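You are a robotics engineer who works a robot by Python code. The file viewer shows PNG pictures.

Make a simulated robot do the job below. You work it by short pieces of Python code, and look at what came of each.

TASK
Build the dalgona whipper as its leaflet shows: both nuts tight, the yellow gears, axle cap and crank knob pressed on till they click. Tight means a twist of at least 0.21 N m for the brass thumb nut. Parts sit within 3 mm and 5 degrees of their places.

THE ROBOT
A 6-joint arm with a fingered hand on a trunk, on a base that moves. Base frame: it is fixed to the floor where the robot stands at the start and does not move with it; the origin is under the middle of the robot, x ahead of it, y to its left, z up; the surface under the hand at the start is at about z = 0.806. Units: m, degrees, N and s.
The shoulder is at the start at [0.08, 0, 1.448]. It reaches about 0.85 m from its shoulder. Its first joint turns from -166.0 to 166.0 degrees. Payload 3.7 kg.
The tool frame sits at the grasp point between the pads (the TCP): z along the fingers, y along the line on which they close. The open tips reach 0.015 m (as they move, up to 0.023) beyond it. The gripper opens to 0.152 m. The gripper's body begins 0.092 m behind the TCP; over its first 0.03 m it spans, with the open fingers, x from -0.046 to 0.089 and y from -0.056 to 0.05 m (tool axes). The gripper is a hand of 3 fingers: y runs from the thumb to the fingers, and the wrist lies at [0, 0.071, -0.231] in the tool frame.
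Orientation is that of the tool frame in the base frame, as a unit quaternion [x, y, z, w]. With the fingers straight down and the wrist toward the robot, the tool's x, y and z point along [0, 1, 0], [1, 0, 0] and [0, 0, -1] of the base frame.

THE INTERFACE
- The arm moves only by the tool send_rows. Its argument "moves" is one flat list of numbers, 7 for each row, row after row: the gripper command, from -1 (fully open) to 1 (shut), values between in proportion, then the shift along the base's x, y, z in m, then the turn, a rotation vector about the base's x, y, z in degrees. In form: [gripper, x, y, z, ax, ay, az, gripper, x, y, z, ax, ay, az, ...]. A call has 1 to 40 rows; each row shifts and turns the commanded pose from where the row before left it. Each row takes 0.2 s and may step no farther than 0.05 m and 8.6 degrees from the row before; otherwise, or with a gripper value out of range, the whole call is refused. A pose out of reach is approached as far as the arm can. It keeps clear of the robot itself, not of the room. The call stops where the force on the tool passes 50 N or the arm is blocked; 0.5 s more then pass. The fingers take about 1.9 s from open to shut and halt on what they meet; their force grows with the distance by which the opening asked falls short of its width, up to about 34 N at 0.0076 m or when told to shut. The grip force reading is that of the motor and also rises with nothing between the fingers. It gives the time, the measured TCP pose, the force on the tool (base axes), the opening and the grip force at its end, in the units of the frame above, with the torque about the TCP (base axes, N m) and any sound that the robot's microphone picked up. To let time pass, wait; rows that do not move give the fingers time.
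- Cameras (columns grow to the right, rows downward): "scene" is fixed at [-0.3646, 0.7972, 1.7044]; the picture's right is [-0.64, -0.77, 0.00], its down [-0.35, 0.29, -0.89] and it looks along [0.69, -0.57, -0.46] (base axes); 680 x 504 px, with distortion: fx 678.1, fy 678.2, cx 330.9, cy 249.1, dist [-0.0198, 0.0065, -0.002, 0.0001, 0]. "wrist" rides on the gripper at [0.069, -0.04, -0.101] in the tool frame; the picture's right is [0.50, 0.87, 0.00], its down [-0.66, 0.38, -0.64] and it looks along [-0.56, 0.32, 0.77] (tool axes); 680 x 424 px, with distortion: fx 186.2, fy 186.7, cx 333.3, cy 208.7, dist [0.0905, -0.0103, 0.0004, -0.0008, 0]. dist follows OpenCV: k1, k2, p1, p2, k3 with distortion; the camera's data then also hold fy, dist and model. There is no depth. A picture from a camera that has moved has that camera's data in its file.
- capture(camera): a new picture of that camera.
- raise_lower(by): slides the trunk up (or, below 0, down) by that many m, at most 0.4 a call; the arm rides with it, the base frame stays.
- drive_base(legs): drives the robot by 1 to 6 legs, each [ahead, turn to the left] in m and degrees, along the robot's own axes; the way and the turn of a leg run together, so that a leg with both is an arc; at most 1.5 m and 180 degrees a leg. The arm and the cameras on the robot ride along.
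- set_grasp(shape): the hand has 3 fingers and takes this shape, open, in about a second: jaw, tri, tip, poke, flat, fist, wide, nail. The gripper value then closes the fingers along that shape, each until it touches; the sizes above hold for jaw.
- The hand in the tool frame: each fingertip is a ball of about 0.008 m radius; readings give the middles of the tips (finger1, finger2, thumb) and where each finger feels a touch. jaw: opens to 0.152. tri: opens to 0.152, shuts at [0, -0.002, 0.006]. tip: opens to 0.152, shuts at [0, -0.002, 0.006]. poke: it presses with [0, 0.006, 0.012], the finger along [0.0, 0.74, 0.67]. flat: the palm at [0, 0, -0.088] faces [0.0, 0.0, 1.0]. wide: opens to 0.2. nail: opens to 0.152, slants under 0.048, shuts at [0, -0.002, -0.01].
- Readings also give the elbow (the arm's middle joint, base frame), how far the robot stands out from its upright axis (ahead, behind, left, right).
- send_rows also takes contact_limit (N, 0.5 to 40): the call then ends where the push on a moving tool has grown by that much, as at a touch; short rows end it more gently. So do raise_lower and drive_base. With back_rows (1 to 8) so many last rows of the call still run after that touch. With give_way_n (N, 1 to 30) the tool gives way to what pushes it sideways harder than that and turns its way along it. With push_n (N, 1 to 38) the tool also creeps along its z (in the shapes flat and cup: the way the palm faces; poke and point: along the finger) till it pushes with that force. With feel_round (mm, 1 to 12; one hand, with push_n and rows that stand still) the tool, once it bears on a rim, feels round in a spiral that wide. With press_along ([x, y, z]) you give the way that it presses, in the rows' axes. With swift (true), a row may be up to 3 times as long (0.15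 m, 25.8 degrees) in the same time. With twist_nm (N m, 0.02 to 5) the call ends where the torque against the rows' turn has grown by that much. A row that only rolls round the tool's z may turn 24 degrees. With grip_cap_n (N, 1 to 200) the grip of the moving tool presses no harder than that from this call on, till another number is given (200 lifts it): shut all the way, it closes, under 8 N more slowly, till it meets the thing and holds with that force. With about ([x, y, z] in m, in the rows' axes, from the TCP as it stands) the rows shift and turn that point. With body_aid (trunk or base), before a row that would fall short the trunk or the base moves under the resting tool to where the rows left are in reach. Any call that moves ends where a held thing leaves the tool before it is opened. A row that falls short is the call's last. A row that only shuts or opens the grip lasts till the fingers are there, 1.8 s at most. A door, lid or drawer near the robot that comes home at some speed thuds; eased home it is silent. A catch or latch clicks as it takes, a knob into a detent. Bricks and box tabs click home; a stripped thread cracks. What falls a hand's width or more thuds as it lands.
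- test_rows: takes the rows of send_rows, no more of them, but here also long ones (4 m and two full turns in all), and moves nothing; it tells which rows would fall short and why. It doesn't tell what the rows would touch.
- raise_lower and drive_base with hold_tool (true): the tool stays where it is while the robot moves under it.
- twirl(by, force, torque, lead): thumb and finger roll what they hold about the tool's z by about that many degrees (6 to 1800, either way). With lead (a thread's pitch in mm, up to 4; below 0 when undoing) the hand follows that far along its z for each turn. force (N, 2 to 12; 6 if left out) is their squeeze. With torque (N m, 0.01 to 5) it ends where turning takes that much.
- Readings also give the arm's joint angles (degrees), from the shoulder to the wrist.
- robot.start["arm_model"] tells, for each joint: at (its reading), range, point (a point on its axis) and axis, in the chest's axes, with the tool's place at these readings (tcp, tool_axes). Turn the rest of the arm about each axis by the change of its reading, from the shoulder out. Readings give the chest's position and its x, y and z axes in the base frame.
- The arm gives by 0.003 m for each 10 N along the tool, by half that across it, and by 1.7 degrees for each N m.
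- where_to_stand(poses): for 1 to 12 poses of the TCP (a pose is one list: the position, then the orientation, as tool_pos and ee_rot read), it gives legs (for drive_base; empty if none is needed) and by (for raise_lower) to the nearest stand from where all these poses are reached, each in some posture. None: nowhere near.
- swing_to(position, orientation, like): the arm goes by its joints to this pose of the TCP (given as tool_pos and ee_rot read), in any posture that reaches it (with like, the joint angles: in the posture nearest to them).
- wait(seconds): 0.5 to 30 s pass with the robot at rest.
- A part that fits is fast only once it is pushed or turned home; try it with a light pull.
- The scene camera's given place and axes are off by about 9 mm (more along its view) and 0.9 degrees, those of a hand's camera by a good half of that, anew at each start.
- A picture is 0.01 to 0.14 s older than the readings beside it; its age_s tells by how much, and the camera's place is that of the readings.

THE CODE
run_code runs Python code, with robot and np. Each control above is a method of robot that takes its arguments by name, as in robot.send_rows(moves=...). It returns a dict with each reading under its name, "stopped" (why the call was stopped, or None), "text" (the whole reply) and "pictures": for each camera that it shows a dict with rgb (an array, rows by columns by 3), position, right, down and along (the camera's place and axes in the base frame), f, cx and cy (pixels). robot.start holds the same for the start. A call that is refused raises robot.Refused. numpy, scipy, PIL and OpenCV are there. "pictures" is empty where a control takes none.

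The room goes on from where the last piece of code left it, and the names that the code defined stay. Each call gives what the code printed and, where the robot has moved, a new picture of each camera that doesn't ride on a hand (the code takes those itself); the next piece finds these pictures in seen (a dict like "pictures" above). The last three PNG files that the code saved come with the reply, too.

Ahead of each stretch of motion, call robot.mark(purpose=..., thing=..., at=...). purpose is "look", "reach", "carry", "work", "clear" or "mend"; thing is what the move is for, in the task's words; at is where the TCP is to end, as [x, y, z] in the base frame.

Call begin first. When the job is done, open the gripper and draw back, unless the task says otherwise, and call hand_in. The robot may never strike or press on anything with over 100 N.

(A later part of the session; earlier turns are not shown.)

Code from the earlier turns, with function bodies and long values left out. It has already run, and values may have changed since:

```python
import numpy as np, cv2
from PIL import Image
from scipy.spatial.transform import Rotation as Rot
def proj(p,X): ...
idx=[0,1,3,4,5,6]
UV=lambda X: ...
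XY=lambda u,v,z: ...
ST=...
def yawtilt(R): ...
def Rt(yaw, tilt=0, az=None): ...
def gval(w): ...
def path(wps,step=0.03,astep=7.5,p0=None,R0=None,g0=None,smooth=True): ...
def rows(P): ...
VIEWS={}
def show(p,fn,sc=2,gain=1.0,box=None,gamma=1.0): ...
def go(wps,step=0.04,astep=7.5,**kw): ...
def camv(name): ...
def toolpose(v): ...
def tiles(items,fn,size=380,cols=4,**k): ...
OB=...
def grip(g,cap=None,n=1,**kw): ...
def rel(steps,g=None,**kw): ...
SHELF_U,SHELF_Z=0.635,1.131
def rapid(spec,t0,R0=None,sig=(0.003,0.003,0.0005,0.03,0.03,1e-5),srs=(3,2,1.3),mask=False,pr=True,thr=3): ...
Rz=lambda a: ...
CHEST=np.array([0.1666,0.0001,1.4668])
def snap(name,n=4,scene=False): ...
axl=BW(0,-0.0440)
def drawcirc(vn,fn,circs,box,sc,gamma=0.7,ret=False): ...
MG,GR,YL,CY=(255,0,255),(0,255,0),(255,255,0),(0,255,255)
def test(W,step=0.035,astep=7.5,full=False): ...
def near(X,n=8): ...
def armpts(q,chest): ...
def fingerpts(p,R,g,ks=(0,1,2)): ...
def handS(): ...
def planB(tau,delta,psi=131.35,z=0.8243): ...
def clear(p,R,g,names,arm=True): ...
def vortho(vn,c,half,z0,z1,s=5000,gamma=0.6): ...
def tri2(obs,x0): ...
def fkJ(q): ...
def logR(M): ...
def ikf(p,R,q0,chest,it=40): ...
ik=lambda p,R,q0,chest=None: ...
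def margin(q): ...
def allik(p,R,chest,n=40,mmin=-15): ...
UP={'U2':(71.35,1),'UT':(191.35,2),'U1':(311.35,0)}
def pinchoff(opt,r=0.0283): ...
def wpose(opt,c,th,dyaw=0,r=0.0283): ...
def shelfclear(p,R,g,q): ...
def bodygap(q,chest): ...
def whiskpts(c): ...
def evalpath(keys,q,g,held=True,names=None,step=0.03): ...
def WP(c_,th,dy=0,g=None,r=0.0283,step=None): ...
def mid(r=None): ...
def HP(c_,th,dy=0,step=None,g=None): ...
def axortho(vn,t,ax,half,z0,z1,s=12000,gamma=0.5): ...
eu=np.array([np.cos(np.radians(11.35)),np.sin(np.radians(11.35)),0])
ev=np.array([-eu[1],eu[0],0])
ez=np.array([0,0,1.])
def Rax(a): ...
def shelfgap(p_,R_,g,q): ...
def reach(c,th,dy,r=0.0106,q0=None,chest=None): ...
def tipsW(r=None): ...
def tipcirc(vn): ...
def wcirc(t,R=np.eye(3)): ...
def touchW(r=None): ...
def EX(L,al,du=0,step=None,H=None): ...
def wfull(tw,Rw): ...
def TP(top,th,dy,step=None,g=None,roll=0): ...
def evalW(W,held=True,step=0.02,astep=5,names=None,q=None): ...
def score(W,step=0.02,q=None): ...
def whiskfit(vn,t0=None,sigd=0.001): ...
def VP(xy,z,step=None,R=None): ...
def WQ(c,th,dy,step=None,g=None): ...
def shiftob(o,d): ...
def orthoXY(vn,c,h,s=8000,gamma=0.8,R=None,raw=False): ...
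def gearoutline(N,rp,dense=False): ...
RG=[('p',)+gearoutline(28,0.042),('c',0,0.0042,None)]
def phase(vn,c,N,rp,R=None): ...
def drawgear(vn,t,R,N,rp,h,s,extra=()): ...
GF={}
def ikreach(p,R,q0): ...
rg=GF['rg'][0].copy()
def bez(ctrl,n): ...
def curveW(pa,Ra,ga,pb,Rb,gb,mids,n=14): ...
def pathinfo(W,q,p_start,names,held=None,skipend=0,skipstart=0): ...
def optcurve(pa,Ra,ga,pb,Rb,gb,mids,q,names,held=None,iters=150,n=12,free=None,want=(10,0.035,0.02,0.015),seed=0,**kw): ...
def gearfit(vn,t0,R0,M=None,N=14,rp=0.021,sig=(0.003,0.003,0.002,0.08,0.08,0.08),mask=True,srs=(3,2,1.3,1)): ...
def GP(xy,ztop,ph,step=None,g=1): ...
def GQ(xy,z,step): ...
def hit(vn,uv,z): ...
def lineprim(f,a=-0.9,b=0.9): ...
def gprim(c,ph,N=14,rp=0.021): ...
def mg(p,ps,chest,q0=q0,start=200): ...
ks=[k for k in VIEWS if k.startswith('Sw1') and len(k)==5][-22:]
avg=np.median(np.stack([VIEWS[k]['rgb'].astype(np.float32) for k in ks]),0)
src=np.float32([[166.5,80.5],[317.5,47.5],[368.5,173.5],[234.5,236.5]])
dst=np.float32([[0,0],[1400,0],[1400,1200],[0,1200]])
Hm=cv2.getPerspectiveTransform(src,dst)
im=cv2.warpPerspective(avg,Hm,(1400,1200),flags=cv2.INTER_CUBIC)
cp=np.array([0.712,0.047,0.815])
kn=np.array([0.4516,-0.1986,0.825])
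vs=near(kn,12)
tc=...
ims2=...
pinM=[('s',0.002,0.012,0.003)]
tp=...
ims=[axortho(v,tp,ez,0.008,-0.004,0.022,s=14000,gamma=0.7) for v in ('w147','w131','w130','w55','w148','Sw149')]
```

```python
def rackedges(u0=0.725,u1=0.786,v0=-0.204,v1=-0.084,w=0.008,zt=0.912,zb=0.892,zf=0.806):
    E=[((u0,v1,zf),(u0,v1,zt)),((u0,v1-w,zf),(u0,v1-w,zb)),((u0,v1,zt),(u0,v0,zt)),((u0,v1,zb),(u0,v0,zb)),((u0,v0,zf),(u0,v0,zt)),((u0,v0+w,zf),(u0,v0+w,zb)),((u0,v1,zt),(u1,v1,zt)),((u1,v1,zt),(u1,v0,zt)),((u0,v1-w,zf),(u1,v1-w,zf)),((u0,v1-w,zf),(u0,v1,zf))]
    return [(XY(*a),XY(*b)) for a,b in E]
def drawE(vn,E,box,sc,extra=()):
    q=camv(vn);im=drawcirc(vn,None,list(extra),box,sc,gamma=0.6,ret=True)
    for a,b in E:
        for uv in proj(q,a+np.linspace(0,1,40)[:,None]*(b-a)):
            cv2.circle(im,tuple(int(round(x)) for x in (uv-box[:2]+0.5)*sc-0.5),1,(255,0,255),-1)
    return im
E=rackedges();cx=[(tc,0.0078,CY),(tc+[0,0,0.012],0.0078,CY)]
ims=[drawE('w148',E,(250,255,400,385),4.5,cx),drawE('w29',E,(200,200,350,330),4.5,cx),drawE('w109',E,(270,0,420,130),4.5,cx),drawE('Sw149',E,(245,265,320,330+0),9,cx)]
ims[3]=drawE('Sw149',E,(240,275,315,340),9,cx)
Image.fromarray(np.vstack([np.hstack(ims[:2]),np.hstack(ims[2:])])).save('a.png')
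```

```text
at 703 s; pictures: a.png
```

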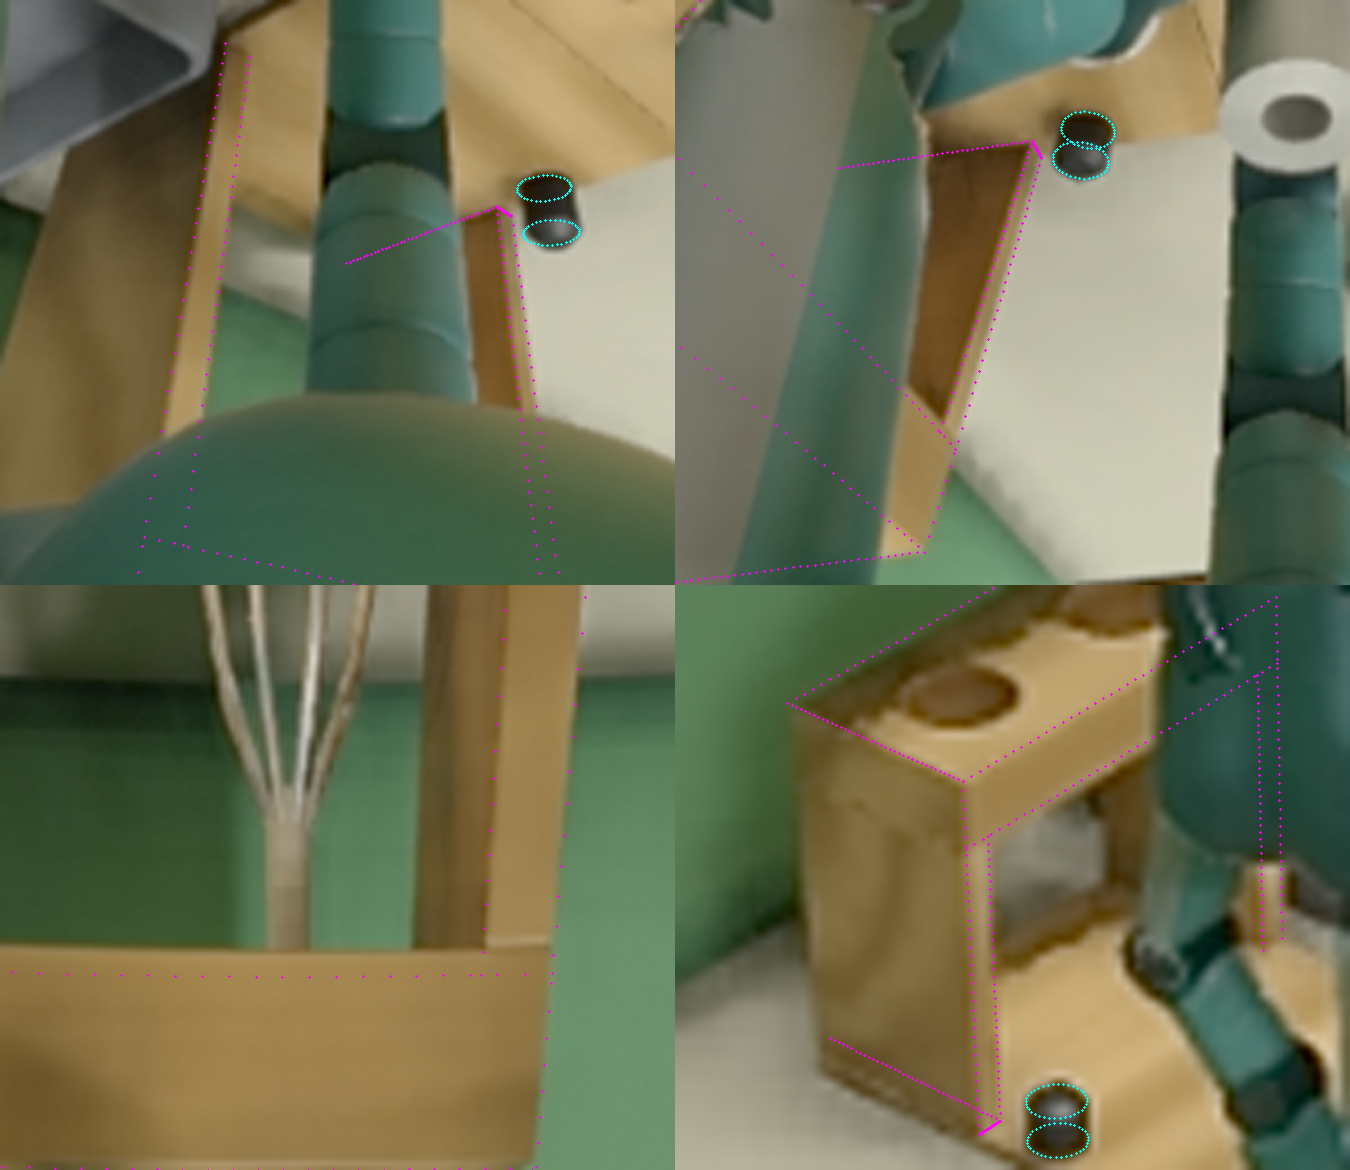

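```python
print(UP)
OB['rackTop']=('B',0.724,0.785,-0.204,-0.084,0.890,0.912);OB['rackL']=('b',0.724,0.785,-0.092,-0.084,0.912);OB['rackR']=('b',0.724,0.785,-0.204,-0.196,0.912);OB['rackF']=('b',0.664,0.783,-0.202,-0.082,0.806)
print(OB['mat'],OB['table'],OB['base'])
def obdv(o,X):
    u=X@eu;v=X@ev;z=X[:,2]
    if o[0]=='c': return np.hypot(np.maximum(np.hypot(X[:,0]-o[1],X[:,1]-o[2])-o[3],0),np.maximum(z-o[4],0))
    du=np.maximum(np.maximum(o[1]-u,u-o[2]),0);dv=np.maximum(np.maximum(o[3]-v,v-o[4]),0)
    dz=np.maximum(z-o[5],0) if o[0]=='b' else np.maximum(np.maximum(o[5]-z,z-o[6]),0)
    return np.sqrt(du**2+dv**2+dz**2)
CH2=np.array(CHEST)+[-0.10,0,0]
capc=np.array([0.7113,0.0467,0.806])
def capclear(opt,th,dy,r=0.0205,h=0.0095):
    p_,R_=wpose(opt,capc+[0,0,h],th,dy,r);p_=p_-0.5*(r-0.016)*np.cos(np.radians(th))*np.array([np.cos(np.radians(11.35+dy)),np.sin(np.radians(11.35+dy)),0])
    S=fingerpts(p_,R_,gval(2*(r-0.008)))+[(p_+R_@c_,r_) for c_,r_ in handS()];X=np.array([s[0] for s in S]);rr=np.array([s[1] for s in S])
    o={n:(obdv(OB[n],X)-rr).min() for n in ('rackL','rackTop','peg1','peg2','blkR','scrap')}
    far=rr>0.0100
    o['floor']=min((obdv(OB[n],X)-rr)[far].min() for n in ('mat','rackF','table'))
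    return p_,R_,o
for opt in UP:
    for th in (45,52,58,63):
        row=[]
        for dy in (-50,-40,-30,-20,-10,0,15,30):
            p_,R_,o=capclear(opt,th,dy);k=min((n for n in o if n!='floor'),key=o.get)
            row.append('%d:%s%.0f/f%.0f'%(dy,k[-2:],o[k]*1000,o['floor']*1000))
        print(opt,th,' '.join(row))
```

```text
{'U2': (71.35, 1), 'UT': (191.35, 2), 'U1': (311.35, 0)}
('b', 0.365, 0.66, -0.33, -0.09, 0.805) ('b', 0.346, 0.84, -1.02, 0.27, 0.8) ('b', 0.4, 0.527, -0.035, 0.245, 0.816)
U2 45 -50:kL-3/f9 -40:op-3/f9 -30:op-4/f9 -20:op-5/f9 -10:kL-6/f9 0:kL-8/f9 15:kL-10/f9 30:kL-10/f7
U2 52 -50:kL-3/f7 -40:kR-3/f7 -30:kL0/f7 -20:g1-4/f7 -10:kL-4/f7 0:kL-7/f6 15:kL-8/f6 30:kL-6/f5
U2 58 -50:kR-10/f-3 -40:kR-15/f-3 -30:kL1/f-3 -20:g1-5/f-3 -10:g1-8/f-3 0:kL-5/f-8 15:kL-6/f-8 30:kL-4/f-8
U2 63 -50:kR-11/f-15 -40:kR-15/f-15 -30:kL2/f-15 -20:g1-5/f-15 -10:g1-12/f-15 0:g1-7/f-15 15:kL-4/f-15 30:kL-2/f-15
UT 45 -50:kL-3/f6 -40:op-2/f6 -30:op-3/f6 -20:op-4/f6 -10:kL-5/f6 0:kL-8/f6 15:kL-9/f6 30:kL-8/f6
UT 52 -50:kL-3/f4 -40:kL-0/f4 -30:kL1/f4 -20:g1-4/f4 -10:kL-3/f4 0:kL-6/f4 15:kL-8/f4 30:kL-6/f4
UT 58 -50:kL-3/f2 -40:kL-0/f2 -30:kL2/f2 -20:g1-5/f2 -10:g1-8/f2 0:kL-5/f2 15:kL-6/f2 30:kL-4/f2
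UT 63 -50:kL-4/f-0 -40:kL-1/f-0 -30:kL2/f-0 -20:g1-5/f-0 -10:g1-12/f-0 0:g1-7/f-0 15:kL-4/f-0 30:kL-2/f-0
U1 45 -50:kL-3/f6 -40:op-3/f6 -30:op-4/f6 -20:op-5/f6 -10:kL-6/f6 0:kL-8/f6 15:kL-10/f6 30:kL-10/f6
U1 52 -50:kL-3/f4 -40:kL-0/f4 -30:kL0/f4 -20:g1-4/f4 -10:kL-4/f4 0:kL-7/f4 15:kL-8/f4 30:kL-6/f4
U1 58 -50:kL-3/f2 -40:kL-0/f2 -30:kL1/f2 -20:g1-5/f2 -10:g1-8/f2 0:kL-5/f2 15:kL-6/f2 30:kL-4/f2
U1 63 -50:kL-4/f-0 -40:kL-1/f-0 -30:kL2/f-0 -20:g1-5/f-0 -10:g1-12/f-0 0:g1-7/f-0 15:kL-4/f-0 30:kL-2/f-0
at 703 s; pictures: none, as the robot has not moved
```

```python
dys=list(range(-130,-19,10))+list(range(30,111,10))
print('      ',' '.join('%7d'%d for d in dys))
for opt in ('UT','U2'):
    for th in (25,32,38,45,52,58,63):
        row=[]
        for dy in dys:
            p_,R_,o=capclear(opt,th,dy,r=0.020);k=min((n for n in o if n!='floor'),key=o.get)
            row.append('%4s%3.0f'%(k[-2:],o[k]*1000))
        print(opt,th,' ',' '.join(row),'floor %.0f'%(o['floor']*1000))
```

```text
-130    -120    -110    -100     -90     -80     -70     -60     -50     -40     -30     -20      30      40      50      60      70      80      90     100     110
UT 25     kL-13   kL-12   kL-11   kL-10   kL-10   kL -8   op -7   op-13   op-13   op-13   op-13   op-13   kL-13   kL-10   kL -6   op -5   op-13   op-15   op-15   op-15   op-17 floor 13
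UT 32     kL-13   kL-12   kL-10   kL-10   kL -9   kL -8   kL -7   op -8   op-12   op-13   op-13   op-13   kL-11   kL -9   kL -6   kL -3   op -9   op-16   op-16   op-19   op-19 floor 10
UT 38     kL-13   kL-11   kL-10   kL-10   kL -9   kL -8   kL -7   kL -5   op -7   op -9   op-10   op-12   kL-11   kL -9   kL -6   kL -3   op -6   op-16   op-16   op-27   op-28 floor 9
UT 45     kL-13   kL-11   kL-10   kL-10   kL -8   kL -8   kL -7   kL -5   kL -3   op -2   op -3   op -3   kL -8   kL -5   kL -3   kL -0   op -5   op-16   op-19   op-34   op-36 floor 6
UT 52     kL-13   kL-11   kL-10   kL-10   kL -8   kL -8   kL -7   kL -5   kL -3   kL -0   kL  1   g1 -4   kL -6   kL -4   kL -1   g1 -2   g1 -3   op-15   op-21   op-36   op-36 floor 4
UT 58     kL-12   kL-11   kL-10   kL-10   kL -8   kL -8   kL -7   kL -6   kL -3   kL -0   kL  2   g1 -5   kL -4   kL -2   op -5   g1 -9   op -7   op-13   op-21   op-35   op-35 floor 2
UT 63     kL-12   kL-11   kL-10   kL-10   kL -8   kL -8   kL -7   kL -6   kL -3   kL -1   kL  2   g1 -5   kL -2   kL -1   g1 -8   op-13   op-14   op-14   op-21   op-26   op-26 floor -0
U2 25     kL-13   kL-12   kL-11   kL-10   kL-10   kL -8   op -7   op-13   op-13   op-13   op-13   op-13   kL-13   kL-10   kL -6   op -5   op-13   op-15   op-15   op-15   op-17 floor 13
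U2 32     kL-13   kL-12   kL-10   kL-10   kL -9   kL -8   kL -7   op -8   op-12   op-13   op-13   op-13   kL-11   kL -9   kL -6   kL -3   op -9   op-16   op-16   op-17   op-19 floor 10
U2 38     kL-13   kL-11   kL-10   kL-10   kL -9   kL -8   kL -7   kL -5   op -7   op -9   op-10   op-12   kL-12   kL -9   kL -6   kL -3   op -6   op-16   op-16   op-20   op-23 floor 9
U2 45     kL-13   kL-11   kL-10   kL-10   kL -8   kL -8   kL -7   kL -5   kL -3   op -3   op -4   op -4   kL -9   kL -7   kL -4   kL -1   op -5   op-16   op-19   op-29   op-32 floor 6
U2 52     kL-13   kL-11   kL-10   kL-10   kL -8   kL -8   kL -7   kL -5   kL -3   kR -4   kL  0   g1 -4   kL -6   kL -4   g2 -3   g1 -2   g1 -3   op-15   op-21   op-32   op-36 floor 4
U2 58     kL-12   kL-11   kL-10   kL-10   kL -8   kL -8   kL -7   kL -6   kR-10   kR-15   kL  1   g1 -5   kL -4   kL -2   g2 -3   g1 -9   g1 -4   op-13   op-21   op-33   op-36 floor -3
U2 63     kL-12   kL-11   kL-10   kL-10   kL -8   kL -8   kL -7   kL -6   kR-11   kR-15   kL  2   g1 -5   kL -2   kL -1   g1 -8   g1-11   g1 -4   op-12   op-21   op-31   op-32 floor -15
at 703 s; pictures: none, as the robot has not moved
```

```python
OB['asp']=('c',axl[0],axl[1],0.011,0.940)
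OBrg=('c',axl[0],axl[1],0.045,0.950);pinP=np.array([axl[0],axl[1]])+0.028*np.array([np.cos(np.radians(194.88)),np.sin(np.radians(194.88))]);OBpin=('c',pinP[0],pinP[1],0.003,0.964)
ASMO=[n for n in OB if n.startswith('br') or n in ('axle','nutR','nutL','gA','gB','whAs','whBs')]
def armclear(q,ch,extra=()):
    S=armpts(q,ch);X=np.array([s[0] for s in S]);rr=np.array([s[1] for s in S]);u=X@eu;v=X@ev
    sg=(np.sqrt(np.maximum(SHELF_U-u,0)**2+np.maximum(v-0.25,0)**2+np.maximum(SHELF_Z-X[:,2],0)**2)-rr).min()
    return round(float(sg),3),round(float(min((obdv(o,X)-rr).min() for o in [OB[n] for n in ASMO]+list(extra))),3)
for ch in (np.array(CHEST),CH2,CH2+[0,0,-0.06]):
    print('chest',ch)
    for opt,th,dy in (('U2',52,-30),('U1',56,-30),('UT',56,-30),('U1',46,60),('UT',46,60),('U2',46,60)):
        p_,R_,o=capclear(opt,th,dy,r=0.020)
        S=allik(p_,R_,ch,n=14,mmin=-8)
        print('  ',opt,th,dy,[(q[idx].round(0).astype(int).tolist(),round(float(margin(q))),round(float(bodygap(q,ch)),2),armclear(q,ch,[OBrg,OBpin])) for q in S])
```

```text
chest [0.1666 0.0001 1.4668]
   U2 52 -30 [([-25, 23, 35, -46, -72, 20], 33, 0.23, (0.086, 0.044))]
   U1 56 -30 [([-9, 5, 59, -140, 26, -140], 24, 0.15, (0.135, 0.031)), ([-9, 5, 59, 40, -26, 40], 57, 0.15, (0.135, 0.031))]
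   UT 56 -30 []
   U1 46 60 []
   UT 46 60 []
   U2 46 60 [([10, 19, 45, -150, 30, 31], 14, 0.23, (0.083, 0.131)), ([10, 19, 45, 30, -30, -149], 23, 0.23, (0.083, 0.131))]
chest [0.0666 0.0001 1.4668]
   U2 52 -30 []
   U1 56 -30 []
   UT 56 -30 []
   U1 46 60 []
   UT 46 60 []
   U2 46 60 []
chest [0.0666 0.0001 1.4068]
   U2 52 -30 []
   U1 56 -30 [([-6, 19, 54, -147, 34, -133], 17, 0.23, (0.136, 0.025)), ([-6, 19, 54, 33, -34, 47], 52, 0.23, (0.136, 0.025))]
   UT 56 -30 []
   U1 46 60 []
   UT 46 60 []
   U2 46 60 []
at 703 s; pictures: none, as the robot has not moved
```

```python
print(robot.start['arm_model'] if False else [ (j['range']) for j in robot.start['arm_model']['joints']] if isinstance(robot.start['arm_model'],dict) and 'joints' in robot.start['arm_model'] else str(robot.start['arm_model'])[:900])
for z in (0.958,0.968,0.978,0.986):
    for ps in (138,135,132,129,126):
        W=[((axl[0],axl[1],z),Rt(200),1),((axl[0],axl[1],z),Rt(ps),1)]
        t_=robot.test_rows(moves=rows(path(W,0.045,8)))['text']
        print(z,ps,round(float(mg((axl[0],axl[1],z),ps,np.array(CHEST))[0]),1),t_.split('\n')[0][:130])
```

```text
{'at': [22.81, 46.92, 0.0, 31.4, -15.98, -115.17, -24.8], 'range': [[-164.0, 164.0], [-66.0, 124.0], [0.0, 0.0], [2.0, 147.0], [-164.0, 164.0], [-115.0, 55.0], [-172.0, 172.0]], 'point': [[0.0799, 0.0001, 0.0983], [0.0799, 0.0001, 0.0001], [0.1489, -0.0289, -0.0699], [0.3318, -0.1058, -0.2074], [0.4009, -0.1349, -0.2587], [0.5616, -0.2024, -0.2947], [0.5166, -0.2024, -0.3483]], 'axis': [[0.0, -0.0001, -1.0], [-0.3876, -0.9218, 0.0001], [0.0, 0.0, 0.0], [-0.3876, -0.9218, 0.0001], [0.9028, -0.3796, -0.2023], [-0.3213, -0.9077, 0.2697], [-0.6428, -0.0001, -0.7661]], 'slides': [False, False, False, False, False, False, False], 'tcp': [0.4909,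 -0.2025, -0.5253], 'tool_axes': [[0.0, 1.0, -0.0002], [1.0, 0.0, 0.0], [0.0, -0.0002, -1.0]]}
0.958 138 4.6 every row is in reach
0.958 135 2.8 every row is in reach
0.958 132 1.0 every row is in reach
0.958 129 -0.8 every row is in reach
0.958 126 -2.6 would fall short: row 11 (row 11: joint 5 at its end (1 is at the shoulder); short by 0.001 m and 3.0 degrees; no clear posture re
0.968 138 3.0 every row is in reach
0.968 135 1.1 every row is in reach
0.968 132 -0.7 every row is in reach
0.968 129 -2.5 would fall short: row 10 (row 10: joint 5 at its end (1 is at the shoulder); short by 0.001 m and 3.0 degrees; no clear posture re
0.968 126 -4.2 would fall short: row 11 (row 11: joint 5 at its end (1 is at the shoulder); short by 0.001 m and 6.0 degrees; no clear posture re
0.978 138 1.3 every row is in reach
0.978 135 -0.5 every row is in reach
0.978 132 -2.3 would fall short: row 10 (row 10: joint 5 at its end (1 is at the shoulder); short by 0.001 m and 3.0 degrees; no clear posture re
0.978 129 -4.1 would fall short: row 10 (row 10: joint 5 at its end (1 is at the shoulder); short by 0.001 m and 6.0 degrees; no clear posture re
0.978 126 -5.8 would fall short: row 11 (row 11: joint 5 at its end (1 is at the shoulder); short by 0.001 m and 7.0 degrees; no clear posture re
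0.986 138 0.0 every row is in reach
0.986 135 -1.8 every row is in reach
0.986 132 -3.6 would fall short: row 11 (row 11: joint 5 at its end (1 is at the shoulder); short by 0.002 m and 5.0 degrees; no clear posture re
0.986 129 -5.3 would fall short: row 11 (row 11: joint 5 at its end (1 is at the shoulder); short by 0.001 m and 8.0 degrees; no clear posture re
0.986 126 -7.1 would fall short: row 11, 12 (row 11: joint 5 at its end (1 is at the shoulder); short by 0.001 m and 4.0 degrees; no clear postur
at 703 s; pictures: scene
```

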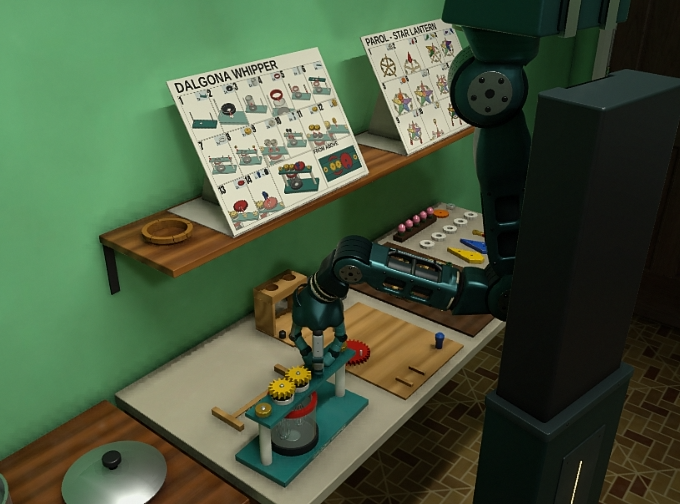

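```python
OB['pin']=('c',0.533,-0.0347,0.003,0.830);OB['cap']=('c',0.7113,0.0467,0.008,0.822)
NAMES=[n for n in OB if OB[n][0]=='c' and n not in ('spL','spR','rodL','rodR')]
p1=ST['p'].copy();R1=ST['R'].copy()
g30=gval(0.030);gR=gval(0.098)
pa=p1+[0,0,0.044];pb=np.array([rg[0],rg[1],0.846]);Rb=Rt(131.2)
qa=ikf(pa,R1,ST['q'].copy(),CHEST)[0]
mids=optcurve(pa,R1,g30,pb,Rb,gR,[[0.455,0.15,1.02,0.05,0,0,0],[0.56,0.04,1.0,0.6,0,0,0],[0.56,-0.028,0.90,1,0,0,0]],qa,NAMES,free=[1,1,1,1,0.3,0.3,0],iters=250,skipend=1,skipstart=1,want=(8,0.035,0.02,0.018))
Wc=curveW(pa,R1,g30,pb,Rb,gR,mids,14)
I=pathinfo(Wc,qa.copy(),pa,NAMES,skipend=1,skipstart=1);print({k:v for k,v in I.items() if k!='q'})
W0=[(p1,R1,g30),(p1+[0,0,0.006],R1,g30),(pa,R1,g30,0.02)]
for w in Wc: print(w[0].round(3),'%.0f %.0f'%yawtilt(w[1]),end=' | ')
t_=test(W0+Wc,step=0.048,astep=8.3)
if 'every row' in t_ and I['ob'][0]>0.011 and I['shelf']>0.014:
    robot.mark(purpose='clear',thing='brass spacer',at=[float(x) for x in pa])
    r=go(W0)
    snap('w151',n=5,scene=False);print(tipsW(),touchW())
    t_s,_=rapid({'w151':[('c',0,0.011,[(-110,110)]),('c',-0.0155,0.011,[(-60,60)])]},np.array([axl[0],axl[1],0.9395]),None,sig=(0.002,0.002,0.002,1e-4,1e-4,1e-5))
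    show(VIEWS['w151'],'a.png',6,gamma=0.7,box=(250,110,420,250))
    if not r.get('touch') and r['stopped'] is None:
        robot.mark(purpose='reach',thing='red gear',at=[float(x) for x in pb])
        r=go(Wc,step=0.048,astep=8.3)
        snap('w152',n=5,scene=True)
        t,R=rapid({'w152':RG},rg,GF['rg'][1],sig=(0.003,0.003,0.0004,1e-4,1e-4,0.03),srs=(2.5,1.5,1),mask=True)
        show(VIEWS['w152'],'b.png',2,gamma=0.7)
        show(VIEWS['Sw152'],'c.png',9,gamma=0.8,box=(255,325,365,425))
```

```text
cost 0.306 {'m': 13.8, 'body': 0.04, 'shelf': 0.081, 'ob': (0.0183, 'axle', 2), 'L': 0.275, 'dq': 6.0, 'J': 53} [  -5.   -4.   92.  -35.  -66. -117.] iters 250
{'m': 13.8, 'body': 0.04, 'shelf': 0.081, 'ob': (0.0175, 'axle', 3), 'L': 0.275, 'dq': 5.1, 'J': 54}
[0.447 0.149 0.984] 198 1 | [0.454 0.14  0.986] 195 1 | [0.465 0.129 0.986] 190 1 | [0.477 0.116 0.985] 184 1 | [0.49  0.102 0.981] 177 1 | [0.502 0.087 0.974] 170 1 | [0.513 0.071 0.963] 163 1 | [0.522 0.055 0.949] 156 1 | [0.53  0.04  0.932] 150 0 | [0.537 0.024 0.913] 144 0 | [0.542 0.009 0.893] 139 1 | [ 0.547 -0.004  0.874] 136 0 | [ 0.553 -0.017  0.858] 133 0 | [ 0.56  -0.029  0.846] 131 0 | 18 rows: every row is in reach
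fingertips at the last pose, as now bent (base frame): [[0.548, -0.032, 0.841], [0.566, -0.016, 0.841], [0.572, -0.041, 0.841]]
t 705.4 p [0.4455 0.153  0.9817] yaw 199.79 tilt 0.81 F [0.4, 0.5, -0.2] T [0.0, -0.01, 0.01] w 0.0297 gf 0.0 q [-43.3, -16.8, 0.0, 132.9, -14.4, -79.2, -158.4] STOP: None
   > joints allow a turn about the tool's z of: [60.0, -10.0]
Traceback (most recent call last):
  File "code270", line 16, in <module>
    snap('w151',n=5,scene=False);print(tipsW(),touchW())
    ~~~~^^^^^^^^^^^^^^^^^^^^^^^^
  File "code84", line 12, in snap
    p=_snap1(name,n,scene); rigid2(p,CHEST); ST['p'],ST['R']=p['tool_p'].copy(),p['tool_R'].copy(); return p
  File "code48", line 12, in snap
    p=_snap(name,n,scene); rigid(p); DV.pop(name,None); ST['p'],ST['R']=p['tool_p'].copy(),p['tool_R'].copy(); return p
  File "code12", line 4, in snap
    p,_=avg('wrist',n); p['tool_p']=ST['p'].copy(); p['tool_R']=ST['R'].copy(); p['tips']=np.array(ST['last']['fingertips']); p['q']=ST['q'].copy()
        ~~~^^^^^^^^^^^
TypeError: 'numpy.ndarray' object is not callable
at 705 s; pictures: scene
```

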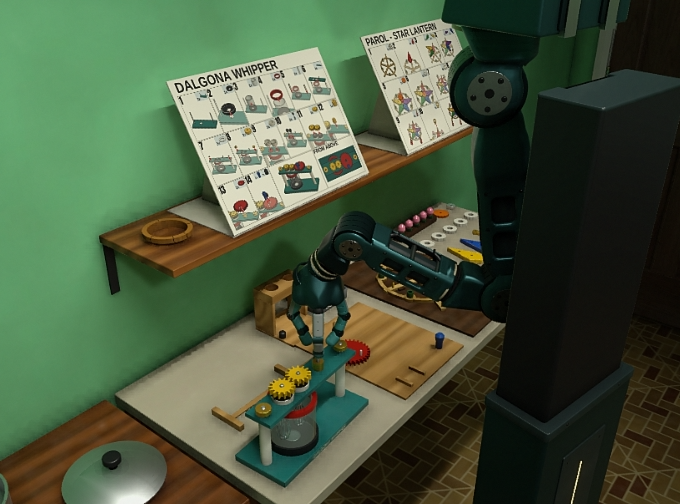

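```python
def avg(cam,n=12):
    ims=[]
    for i in range(n):
        p=robot.capture(camera=cam)['pictures'][cam]
        ims.append(p['rgb'].astype(np.float32))
    q=dict(p); q['rgb']=np.mean(ims,0)
    return q,ims
snap('w151',n=5,scene=False);print(tipsW(),touchW())
t_s,_=rapid({'w151':[('c',0,0.011,[(-110,110)]),('c',-0.0155,0.011,[(-60,60)])]},np.array([axl[0],axl[1],0.9395]),None,sig=(0.002,0.002,0.002,1e-4,1e-4,1e-5))
show(VIEWS['w151'],'a.png',6,gamma=0.7,box=(250,110,420,250))
t_=test(Wc,step=0.048,astep=8.3)
if 'every row' in t_ and abs(t_s[2]-0.9395)<0.003:
    robot.mark(purpose='reach',thing='red gear',at=[float(x) for x in pb])
    r=go(Wc,step=0.048,astep=8.3)
    snap('w152',n=5,scene=True)
    t,R=rapid({'w152':RG},rg,GF['rg'][1],sig=(0.003,0.003,0.0004,1e-4,1e-4,0.03),srs=(2.5,1.5,1),mask=True)
    show(VIEWS['w152'],'b.png',2,gamma=0.7)
    show(VIEWS['Sw152'],'c.png',9,gamma=0.8,box=(255,325,365,425))
```

```text
[[0.4573, 0.0413, 0.9769], [0.4507, 0.0806, 0.9764], [0.4893, 0.0655, 0.9769]] []
fit [0.4454 0.1553 0.9396] axis [ 0. -0.  1.] yaw 0.00 sd [0.38 0.31 1.1  0.1  0.1  0.01] [('w151', 'c', 30, 0.13), ('w151', 'c', 11, 0.1)]
14 rows: every row is in reach
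fingertips at the last pose, as now bent (base frame): [[0.538, -0.032, 0.84], [0.568, -0.005, 0.84], [0.576, -0.045, 0.841]]
t 708.6 p [ 0.5615 -0.0278  0.8462] yaw 131.11 tilt 0.26 F [0.4, -0.1, 0.4] T [0.0, 0.02, -0.04] w 0.0975 gf 0.2 q [-5.5, -4.1, 0.0, 91.4, -35.1, -65.9, -117.2] STOP: None
   > joints allow a turn about the tool's z of: [90.0, -40.0]
fit [ 0.5616 -0.0288  0.8156] axis [0. 0. 1.] yaw -1.63 sd [0.09 0.19 0.33 0.1  0.1  2.22] [('w152', 'p', 191, 0.16), ('w152', 'c', 48, 0.06)]
at 709 s; pictures: scene, a.png, b.png, c.png
```

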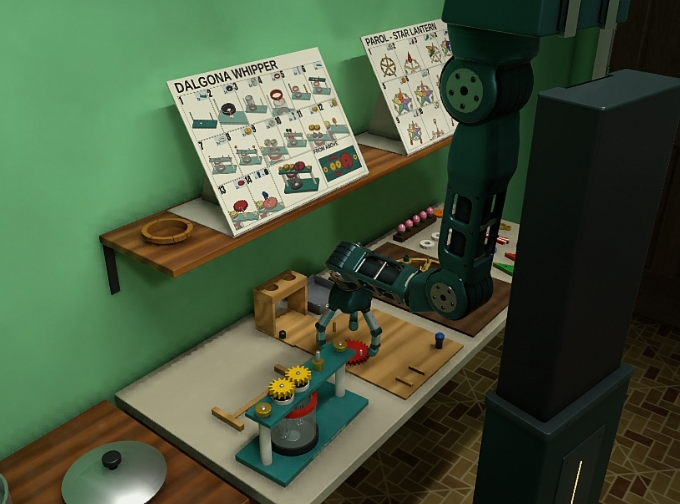

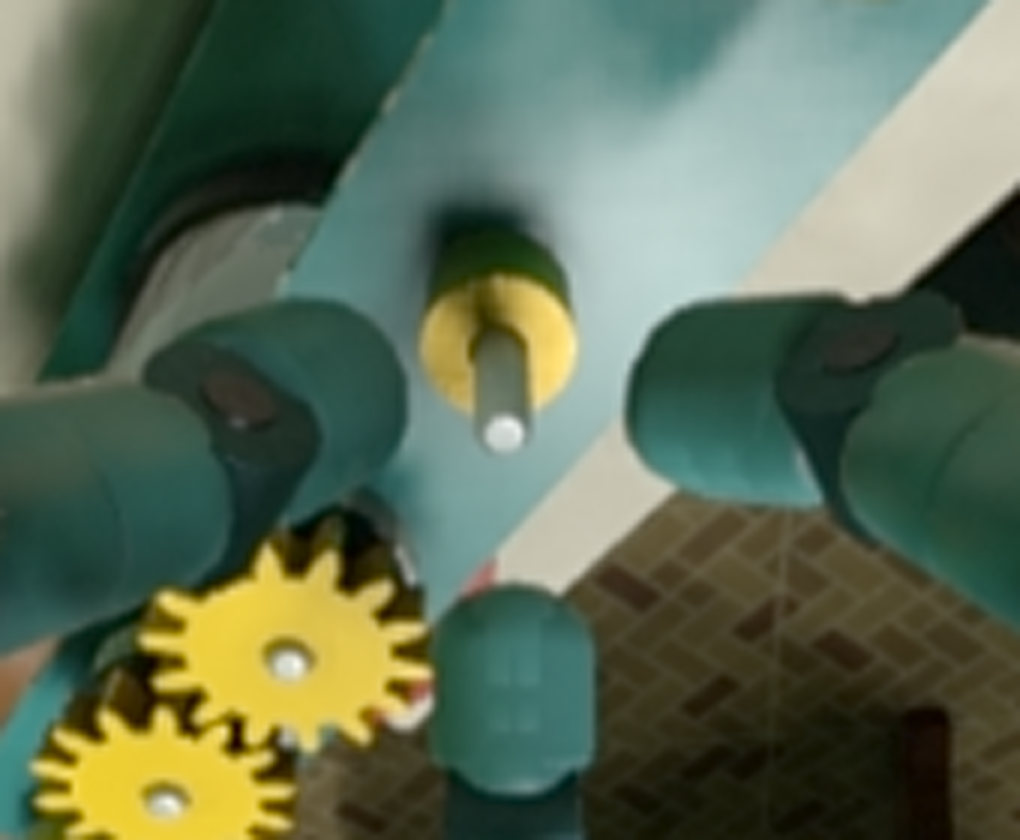

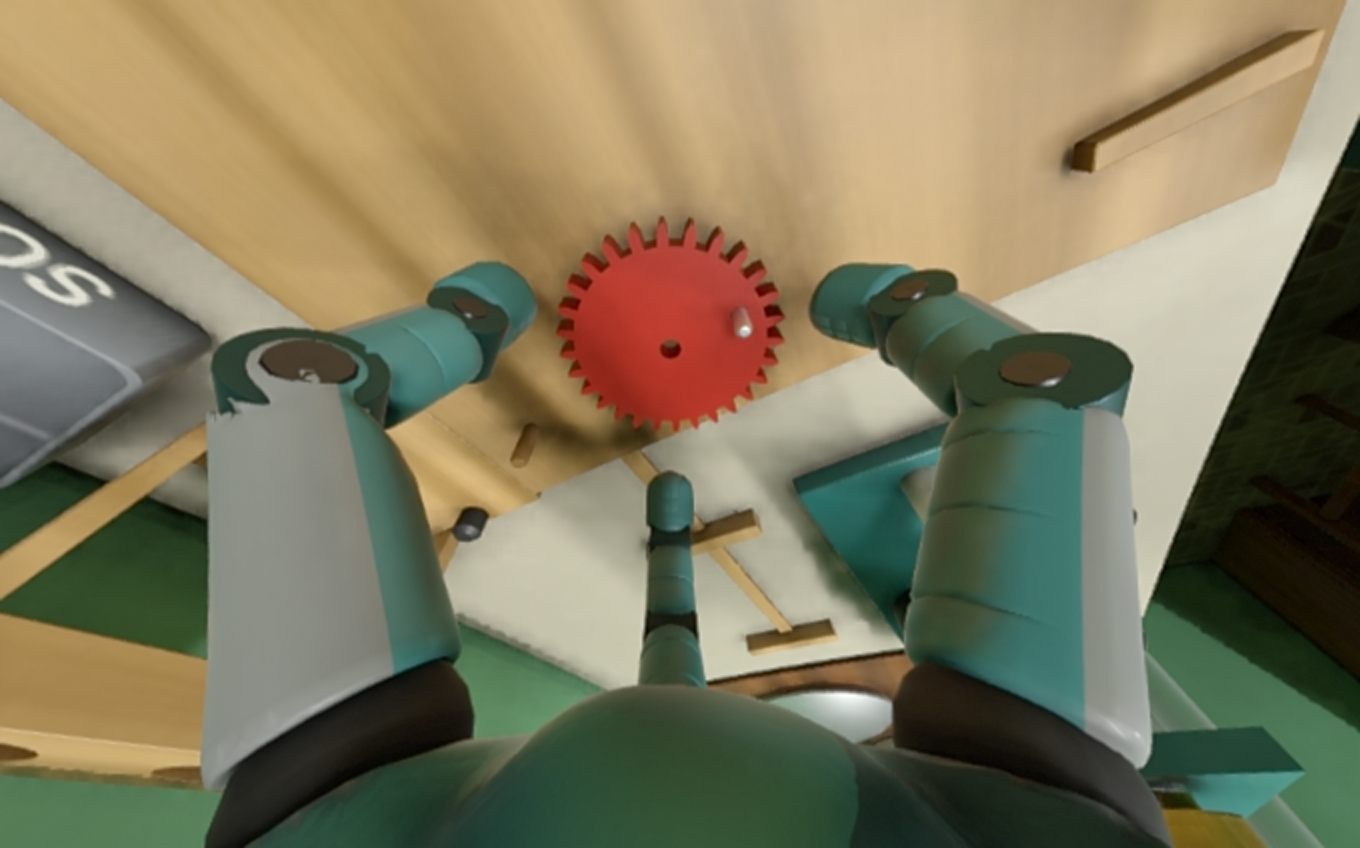

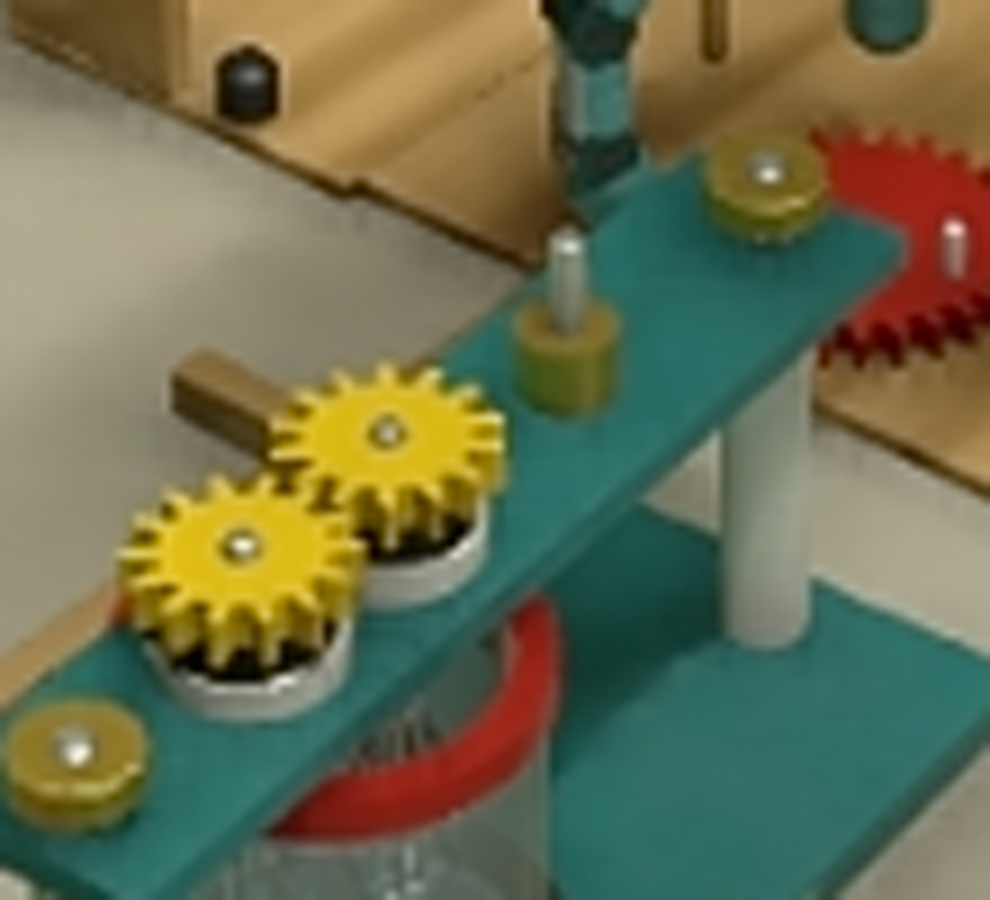

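```python
pg=np.array([t[0],t[1],0.8195]);Rg=Rt(131.2)
robot.mark(purpose='reach',thing='red gear',at=[float(x) for x in pg])
W=[(pg+[0,0,0.016],Rg,gR,0.006),(pg+[0,0,0.005],Rg,gR,0.005),(pg,Rg,gR,0.001)]
r=go(W,contact_limit=4.5)
print(r['fingertips'],tipsW(),touchW())
if ST['p'][2]<0.824:
    r=grip(1,cap=9,n=2)
snap('w153',n=5)
print(tipsW(),touchW())
t2,R2=gearfit('w153',t,R,M=RG,sig=(0.003,0.003,0.0005,0.01,0.01,0.03),srs=(3,2,1.3,1))
Image.fromarray(drawgear('w153',t2,R2,28,0.042,0.07,7000)).save('a.png')
```

```text
t 711.0 p [ 0.5607 -0.0287  0.8225] yaw 131.22 tilt 0.11 F [0.5, -0.3, 2.5] T [0.0, 0.08, 0.01] w 0.0974 gf 0.1 q [-5.3, -3.4, 0.0, 85.1, -36.4, -61.1, -113.7] STOP: None
   > touch: [[0.0506, 0.0295, 0.0152], [-0.0532, 0.0247, 0.016], -]
   > joints allow a turn about the tool's z of: [310.0, -40.0]
[[0.0481, 0.0278, 0.0059], [-0.0486, 0.0282, 0.0063], [-0.0004, -0.0572, 0.0064]] [[0.4885, -0.1383, 0.8165], [0.5722, -0.0898, 0.8163], [0.5729, -0.1879, 0.8161]] [[0.4855, -0.1381, 0.8072], [0.5779, -0.0906, 0.8066], None]
t 712.4 p [ 0.5605 -0.0283  0.8223] yaw 131.22 tilt 0.16 F [0.3, 0.7, 3.5] T [0.03, 0.06, -0.04] w 0.081 gf 8.6 q [-5.3, -3.4, 0.0, 85.2, -36.3, -61.1, -113.7] STOP: None
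   > mean force: [-0.36, 0.05, 2.88]
   > touch: [[0.0406, 0.0229, 0.0078], [-0.0366, 0.0234, 0.0081], [0.0018, -0.0433, 0.007]]
   > joints allow a turn about the tool's z of: [310.0, -40.0]
   tips [[0.0452, 0.026, 0.0066], [-0.0423, 0.0239, 0.0055], [-0.0006, -0.0482, 0.0058]]
[[0.4923, -0.1373, 0.8149], [0.5693, -0.0956, 0.8163], [0.569, -0.1789, 0.8157]] [[0.4979, -0.1377, 0.8137], [0.5646, -0.0989, 0.8136], [0.5645, -0.1758, 0.8145]]
fit [ 0.5593 -0.0272  0.8157] axis [0.0004 0.0023 1.    ] yaw -1.98 sd [0.09 0.23 0.33 5.89 5.65 2.76] [('w153', 'p', 153, 0.19), ('w153', 'c', 48, 0.04)]
   in tool [0.0009 0.0013 0.0059] [-0.0052  0.0031 -1.    ]
at 712 s; pictures: scene, a.png
```

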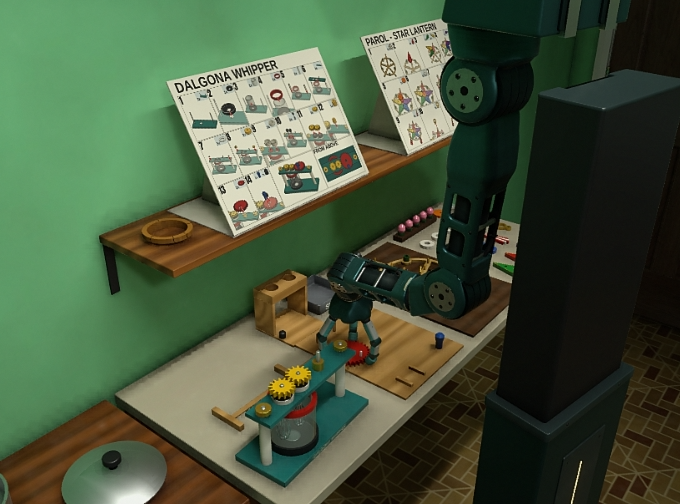

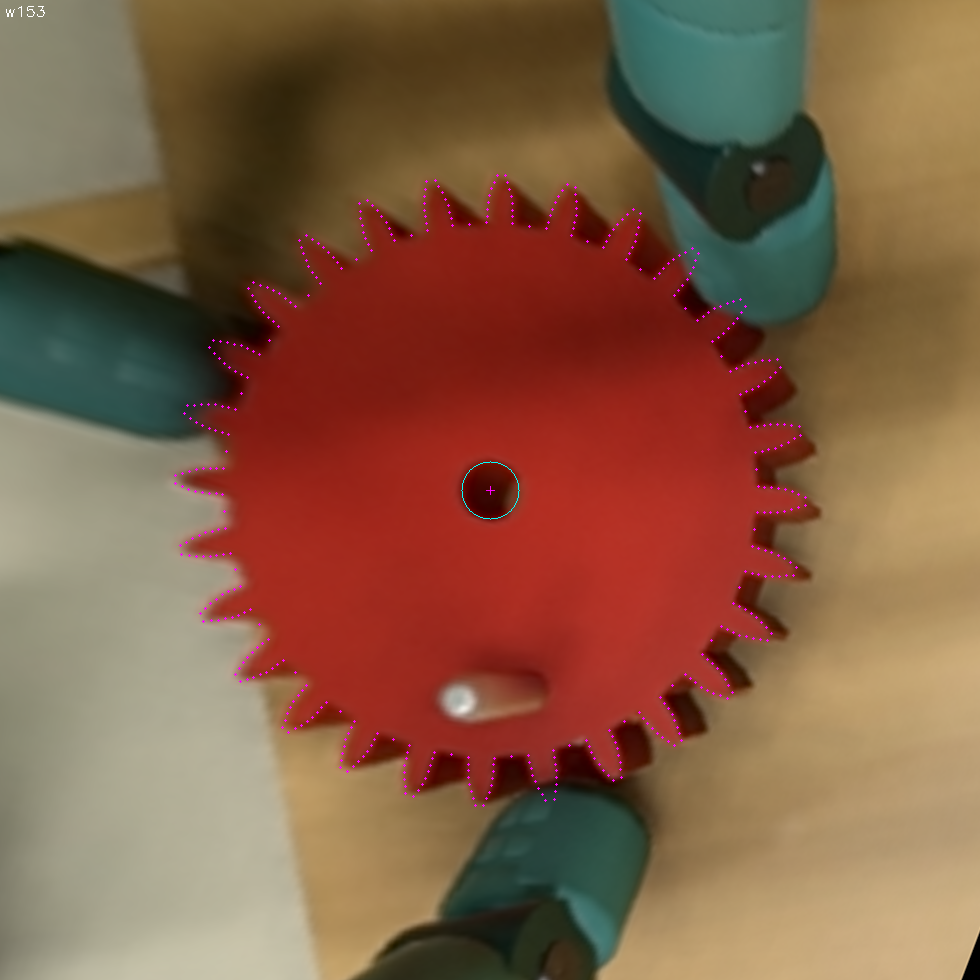

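```python
robot.mark(purpose='carry',thing='red gear',at=[float(axl[0]),float(axl[1]),0.983])
r=rel([[0,0,0.003],[0,0,0.004],[0,0,0.006]],g=1)
snap('w154',n=6)
print(r['fingertips']);print(tipsW(),touchW())
p_,R_=toolpose('w154');p0_,R0_=toolpose('w153')
t4,R4=gearfit('w154',p_+R_@(R0_.T@(t2-p0_)),R_@R0_.T@R2,M=RG,sig=(0.003,0.003,0.002,0.05,0.05,0.03),srs=(2,1.5,1))
Gt=R_.T@(t4-p_);GR_=R_.T@R4
axl2=np.array([0.4449,0.1545])
wh=GP(axl2,0.9775,1.74+8);print(wh[0],yawtilt(wh[1]))
heldR=[(Gt+np.array([0.038*np.cos(a),0.038*np.sin(a),0.004]),0.008) for a in np.radians(np.arange(0,360,22.5))]+[(Gt+np.array([0.022*np.cos(a),0.022*np.sin(a),0.002]),0.008) for a in np.radians(np.arange(0,360,45))]+[(Gt+[0,0,0.002],0.008)]
OB.pop('rg',None);OB.pop('pin',None);NAMES=[n for n in OB if OB[n][0]=='c' and n not in ('spL','spR','rodL','rodR')]
gh=gval(0.081)
pa=ST['p'].copy()+[0,0,0.005];Ra=ST['R'].copy()
mids=optcurve(pa,Ra,gh,wh[0]+[0,0,0.004],wh[1],gh,[[0.565,-0.02,0.93,0.2,0,0,0],[0.56,0.10,1.01,0.9,0,0,8],[0.47,0.15,1.005,1,0,0,6]],ST['q'].copy(),NAMES,held=heldR,free=[1,1,1,1,0.3,0.3,1],iters=250,skipend=1,skipstart=0,want=(3,0.035,0.022,0.014))
Wc=[(pa,Ra,1)]+curveW(pa,Ra,1,wh[0]+[0,0,0.004],wh[1],1,mids,17)+[wh]
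I=pathinfo([(a,b,gh) for a,b,_ in Wc],ST['q'].copy(),pa,NAMES,heldR,skipend=2,skipstart=1);print({k:v for k,v in I.items() if k!='q'})
for w in Wc: print(w[0].round(3),'%.0f %.0f'%yawtilt(w[1]),end=' | ')
t_=test(Wc,step=0.048,astep=8.3)
Image.fromarray(drawgear('w154',t4,R4,28,0.042,0.06,6000)).save('a.png')
```

```text
t 713.4 p [ 0.5604 -0.0281  0.8335] yaw 131.22 tilt 0.11 F [0.6, -0.8, -0.8] T [0.03, 0.02, -0.02] w 0.075 gf 8.5 q [-5.4, -4.0, 0.0, 88.4, -35.6, -63.2, -115.3] STOP: None
   > touch: [[0.0379, 0.0259, 0.0148], [-0.0389, 0.0222, 0.0076], [-0.0022, -0.0412, 0.0078]]
   > joints allow a turn about the tool's z of: [100.0, -40.0]
[[0.0402, 0.0232, 0.0056], [-0.0402, 0.0235, 0.0054], [-0.0005, -0.0446, 0.0055]]
[[0.498, -0.1371, 0.8273], [0.5676, -0.0969, 0.8278], [0.567, -0.1757, 0.8275]] [[0.4987, -0.1336, 0.8181], [0.5671, -0.0986, 0.8256], [0.5668, -0.1719, 0.8252]]
fit [ 0.558  -0.026   0.8247] axis [-0.0409  0.0183  0.999 ] yaw -2.57 sd [ 0.13  0.42  0.64  8.69 10.74  5.4 ] [('w154', 'p', 102, 0.29), ('w154', 'c', 48, 0.1)]
   in tool [0.0011 0.0029 0.0083] [ 0.015   0.0411 -0.999 ]
[0.4483 0.1536 0.9857] (np.float64(143.49951397952128), np.float64(2.507693150275962))
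cost 0.334 {'m': 2.6, 'body': 0.087, 'shelf': 0.06, 'ob': (0.0145, 'br0', 4), 'L': 0.294, 'dq': 6.1, 'J': 59} [ -51.   -6.  125.  -41. -112. -111.] iters 250
{'m': 2.6, 'body': 0.086, 'shelf': 0.06, 'ob': (0.0128, 'axle', 16), 'L': 0.299, 'dq': 4.3, 'J': 60}
[ 0.561 -0.027  0.838] 131 0 | [ 0.562 -0.022  0.851] 131 0 | [ 0.562 -0.013  0.866] 132 1 | [ 0.561 -0.002  0.883] 133 1 | [0.559 0.011 0.901] 134 1 | [0.555 0.026 0.919] 135 2 | [0.55  0.041 0.935] 137 2 | [0.543 0.056 0.951] 138 2 | [0.535 0.071 0.964] 139 2 | [0.525 0.085 0.976] 141 3 | [0.515 0.099 0.985] 142 3 | [0.503 0.111 0.991] 143 3 | [0.492 0.121 0.995] 143 3 | [0.48  0.131 0.997] 144 3 | [0.47  0.138 0.997] 144 3 | [0.46  0.145 0.996] 144 3 | [0.453 0.15  0.993] 144 3 | [0.448 0.154 0.99 ] 143 3 | [0.448 0.154 0.986] 143 3 | 19 rows: every row is in reach
fingertips at the last pose, as now bent (base frame): [[0.406, 0.134, 0.981], [0.453, 0.2, 0.98], [0.484, 0.126, 0.978]]
at 713 s; pictures: scene, a.png
```

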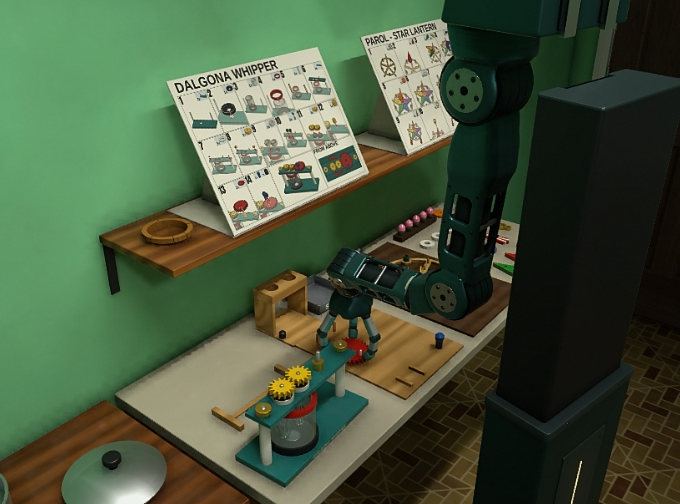

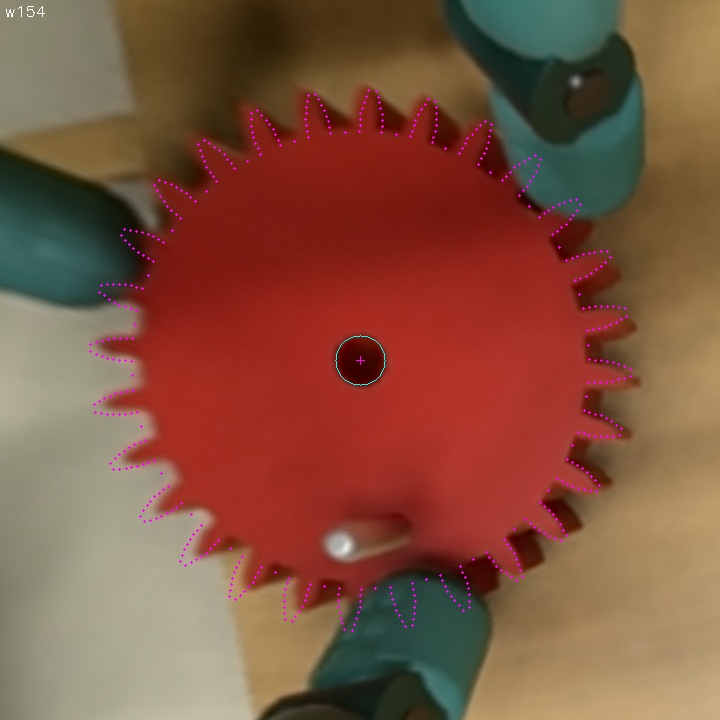

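```python
p_,R_=toolpose('w154')
d1=R_@np.array([0.866,0.5,0]);d1[2]=0
best=None
for ang in (4,6,8):
    Rtilt=Rot.from_rotvec(np.radians(ang)*np.cross(ez,d1)).as_matrix()
    tt_,RR_=gearfit('w154',t4+[0,0,-0.0004*ang+0.001],Rtilt@Rz(-2.5),M=RG,sig=(0.003,0.003,0.002,0.05,0.05,0.03),srs=(2,1.5,1,1))
t4,R4=tt_,RR_
print('tilt',np.degrees(np.arccos(R4[2,2])),'lowest',t4[2]-0.010-0.045*np.sqrt(1-R4[2,2]**2))
for k,x in enumerate(ST['last']['fingertips']):
    d=R4.T@(p_+R_@np.array(x)-t4);dt=R4.T@(p_+R_@np.array(ST['last']['touch'][k])-t4);a=np.degrees(np.arctan2(d[1],d[0]));print(k,'r %.4f z %.4f'%(np.hypot(*d[:2]),d[2]),'off gap %.1f'%((a%(360/28))-180/28),'touch z %.4f'%dt[2])
Image.fromarray(drawgear('w154',t4,R4,28,0.042,0.06,6000)).save('a.png')
show(VIEWS['w154'],'b.png',5,gamma=0.7,box=(220,100,460,260))
```

```text
fit [ 0.5581 -0.0252  0.8234] axis [-0.0706  0.0093  0.9975] yaw -3.56 sd [0.11 0.34 0.51 7.59 7.17 2.97] [('w154', 'p', 140, 0.2), ('w154', 'c', 48, 0.06)]
   in tool [0.0005 0.0034 0.0096] [ 0.0434  0.0539 -0.9976]
fit [ 0.5581 -0.0251  0.8234] axis [-0.0716  0.0085  0.9974] yaw -3.57 sd [0.11 0.34 0.5  7.59 7.16 3.03] [('w154', 'p', 140, 0.19), ('w154', 'c', 48, 0.06)]
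   in tool [0.0005 0.0035 0.0096] [ 0.0446  0.0539 -0.9975]
fit [ 0.5581 -0.0251  0.8233] axis [-0.0725  0.0078  0.9973] yaw -3.59 sd [0.11 0.34 0.5  7.59 7.16 3.09] [('w154', 'p', 140, 0.2), ('w154', 'c', 48, 0.06)]
   in tool [0.0004 0.0035 0.0097] [ 0.0457  0.054  -0.9975]
tilt 4.182033750045125 lowest 0.8100081191568618
0 r 0.0440 z 0.0070 off gap -0.7 touch z -0.0021
1 r 0.0454 z 0.0035 off gap -0.1 touch z 0.0013
2 r 0.0483 z 0.0016 off gap 1.0 touch z -0.0006
at 713 s; pictures: a.png, b.png
```

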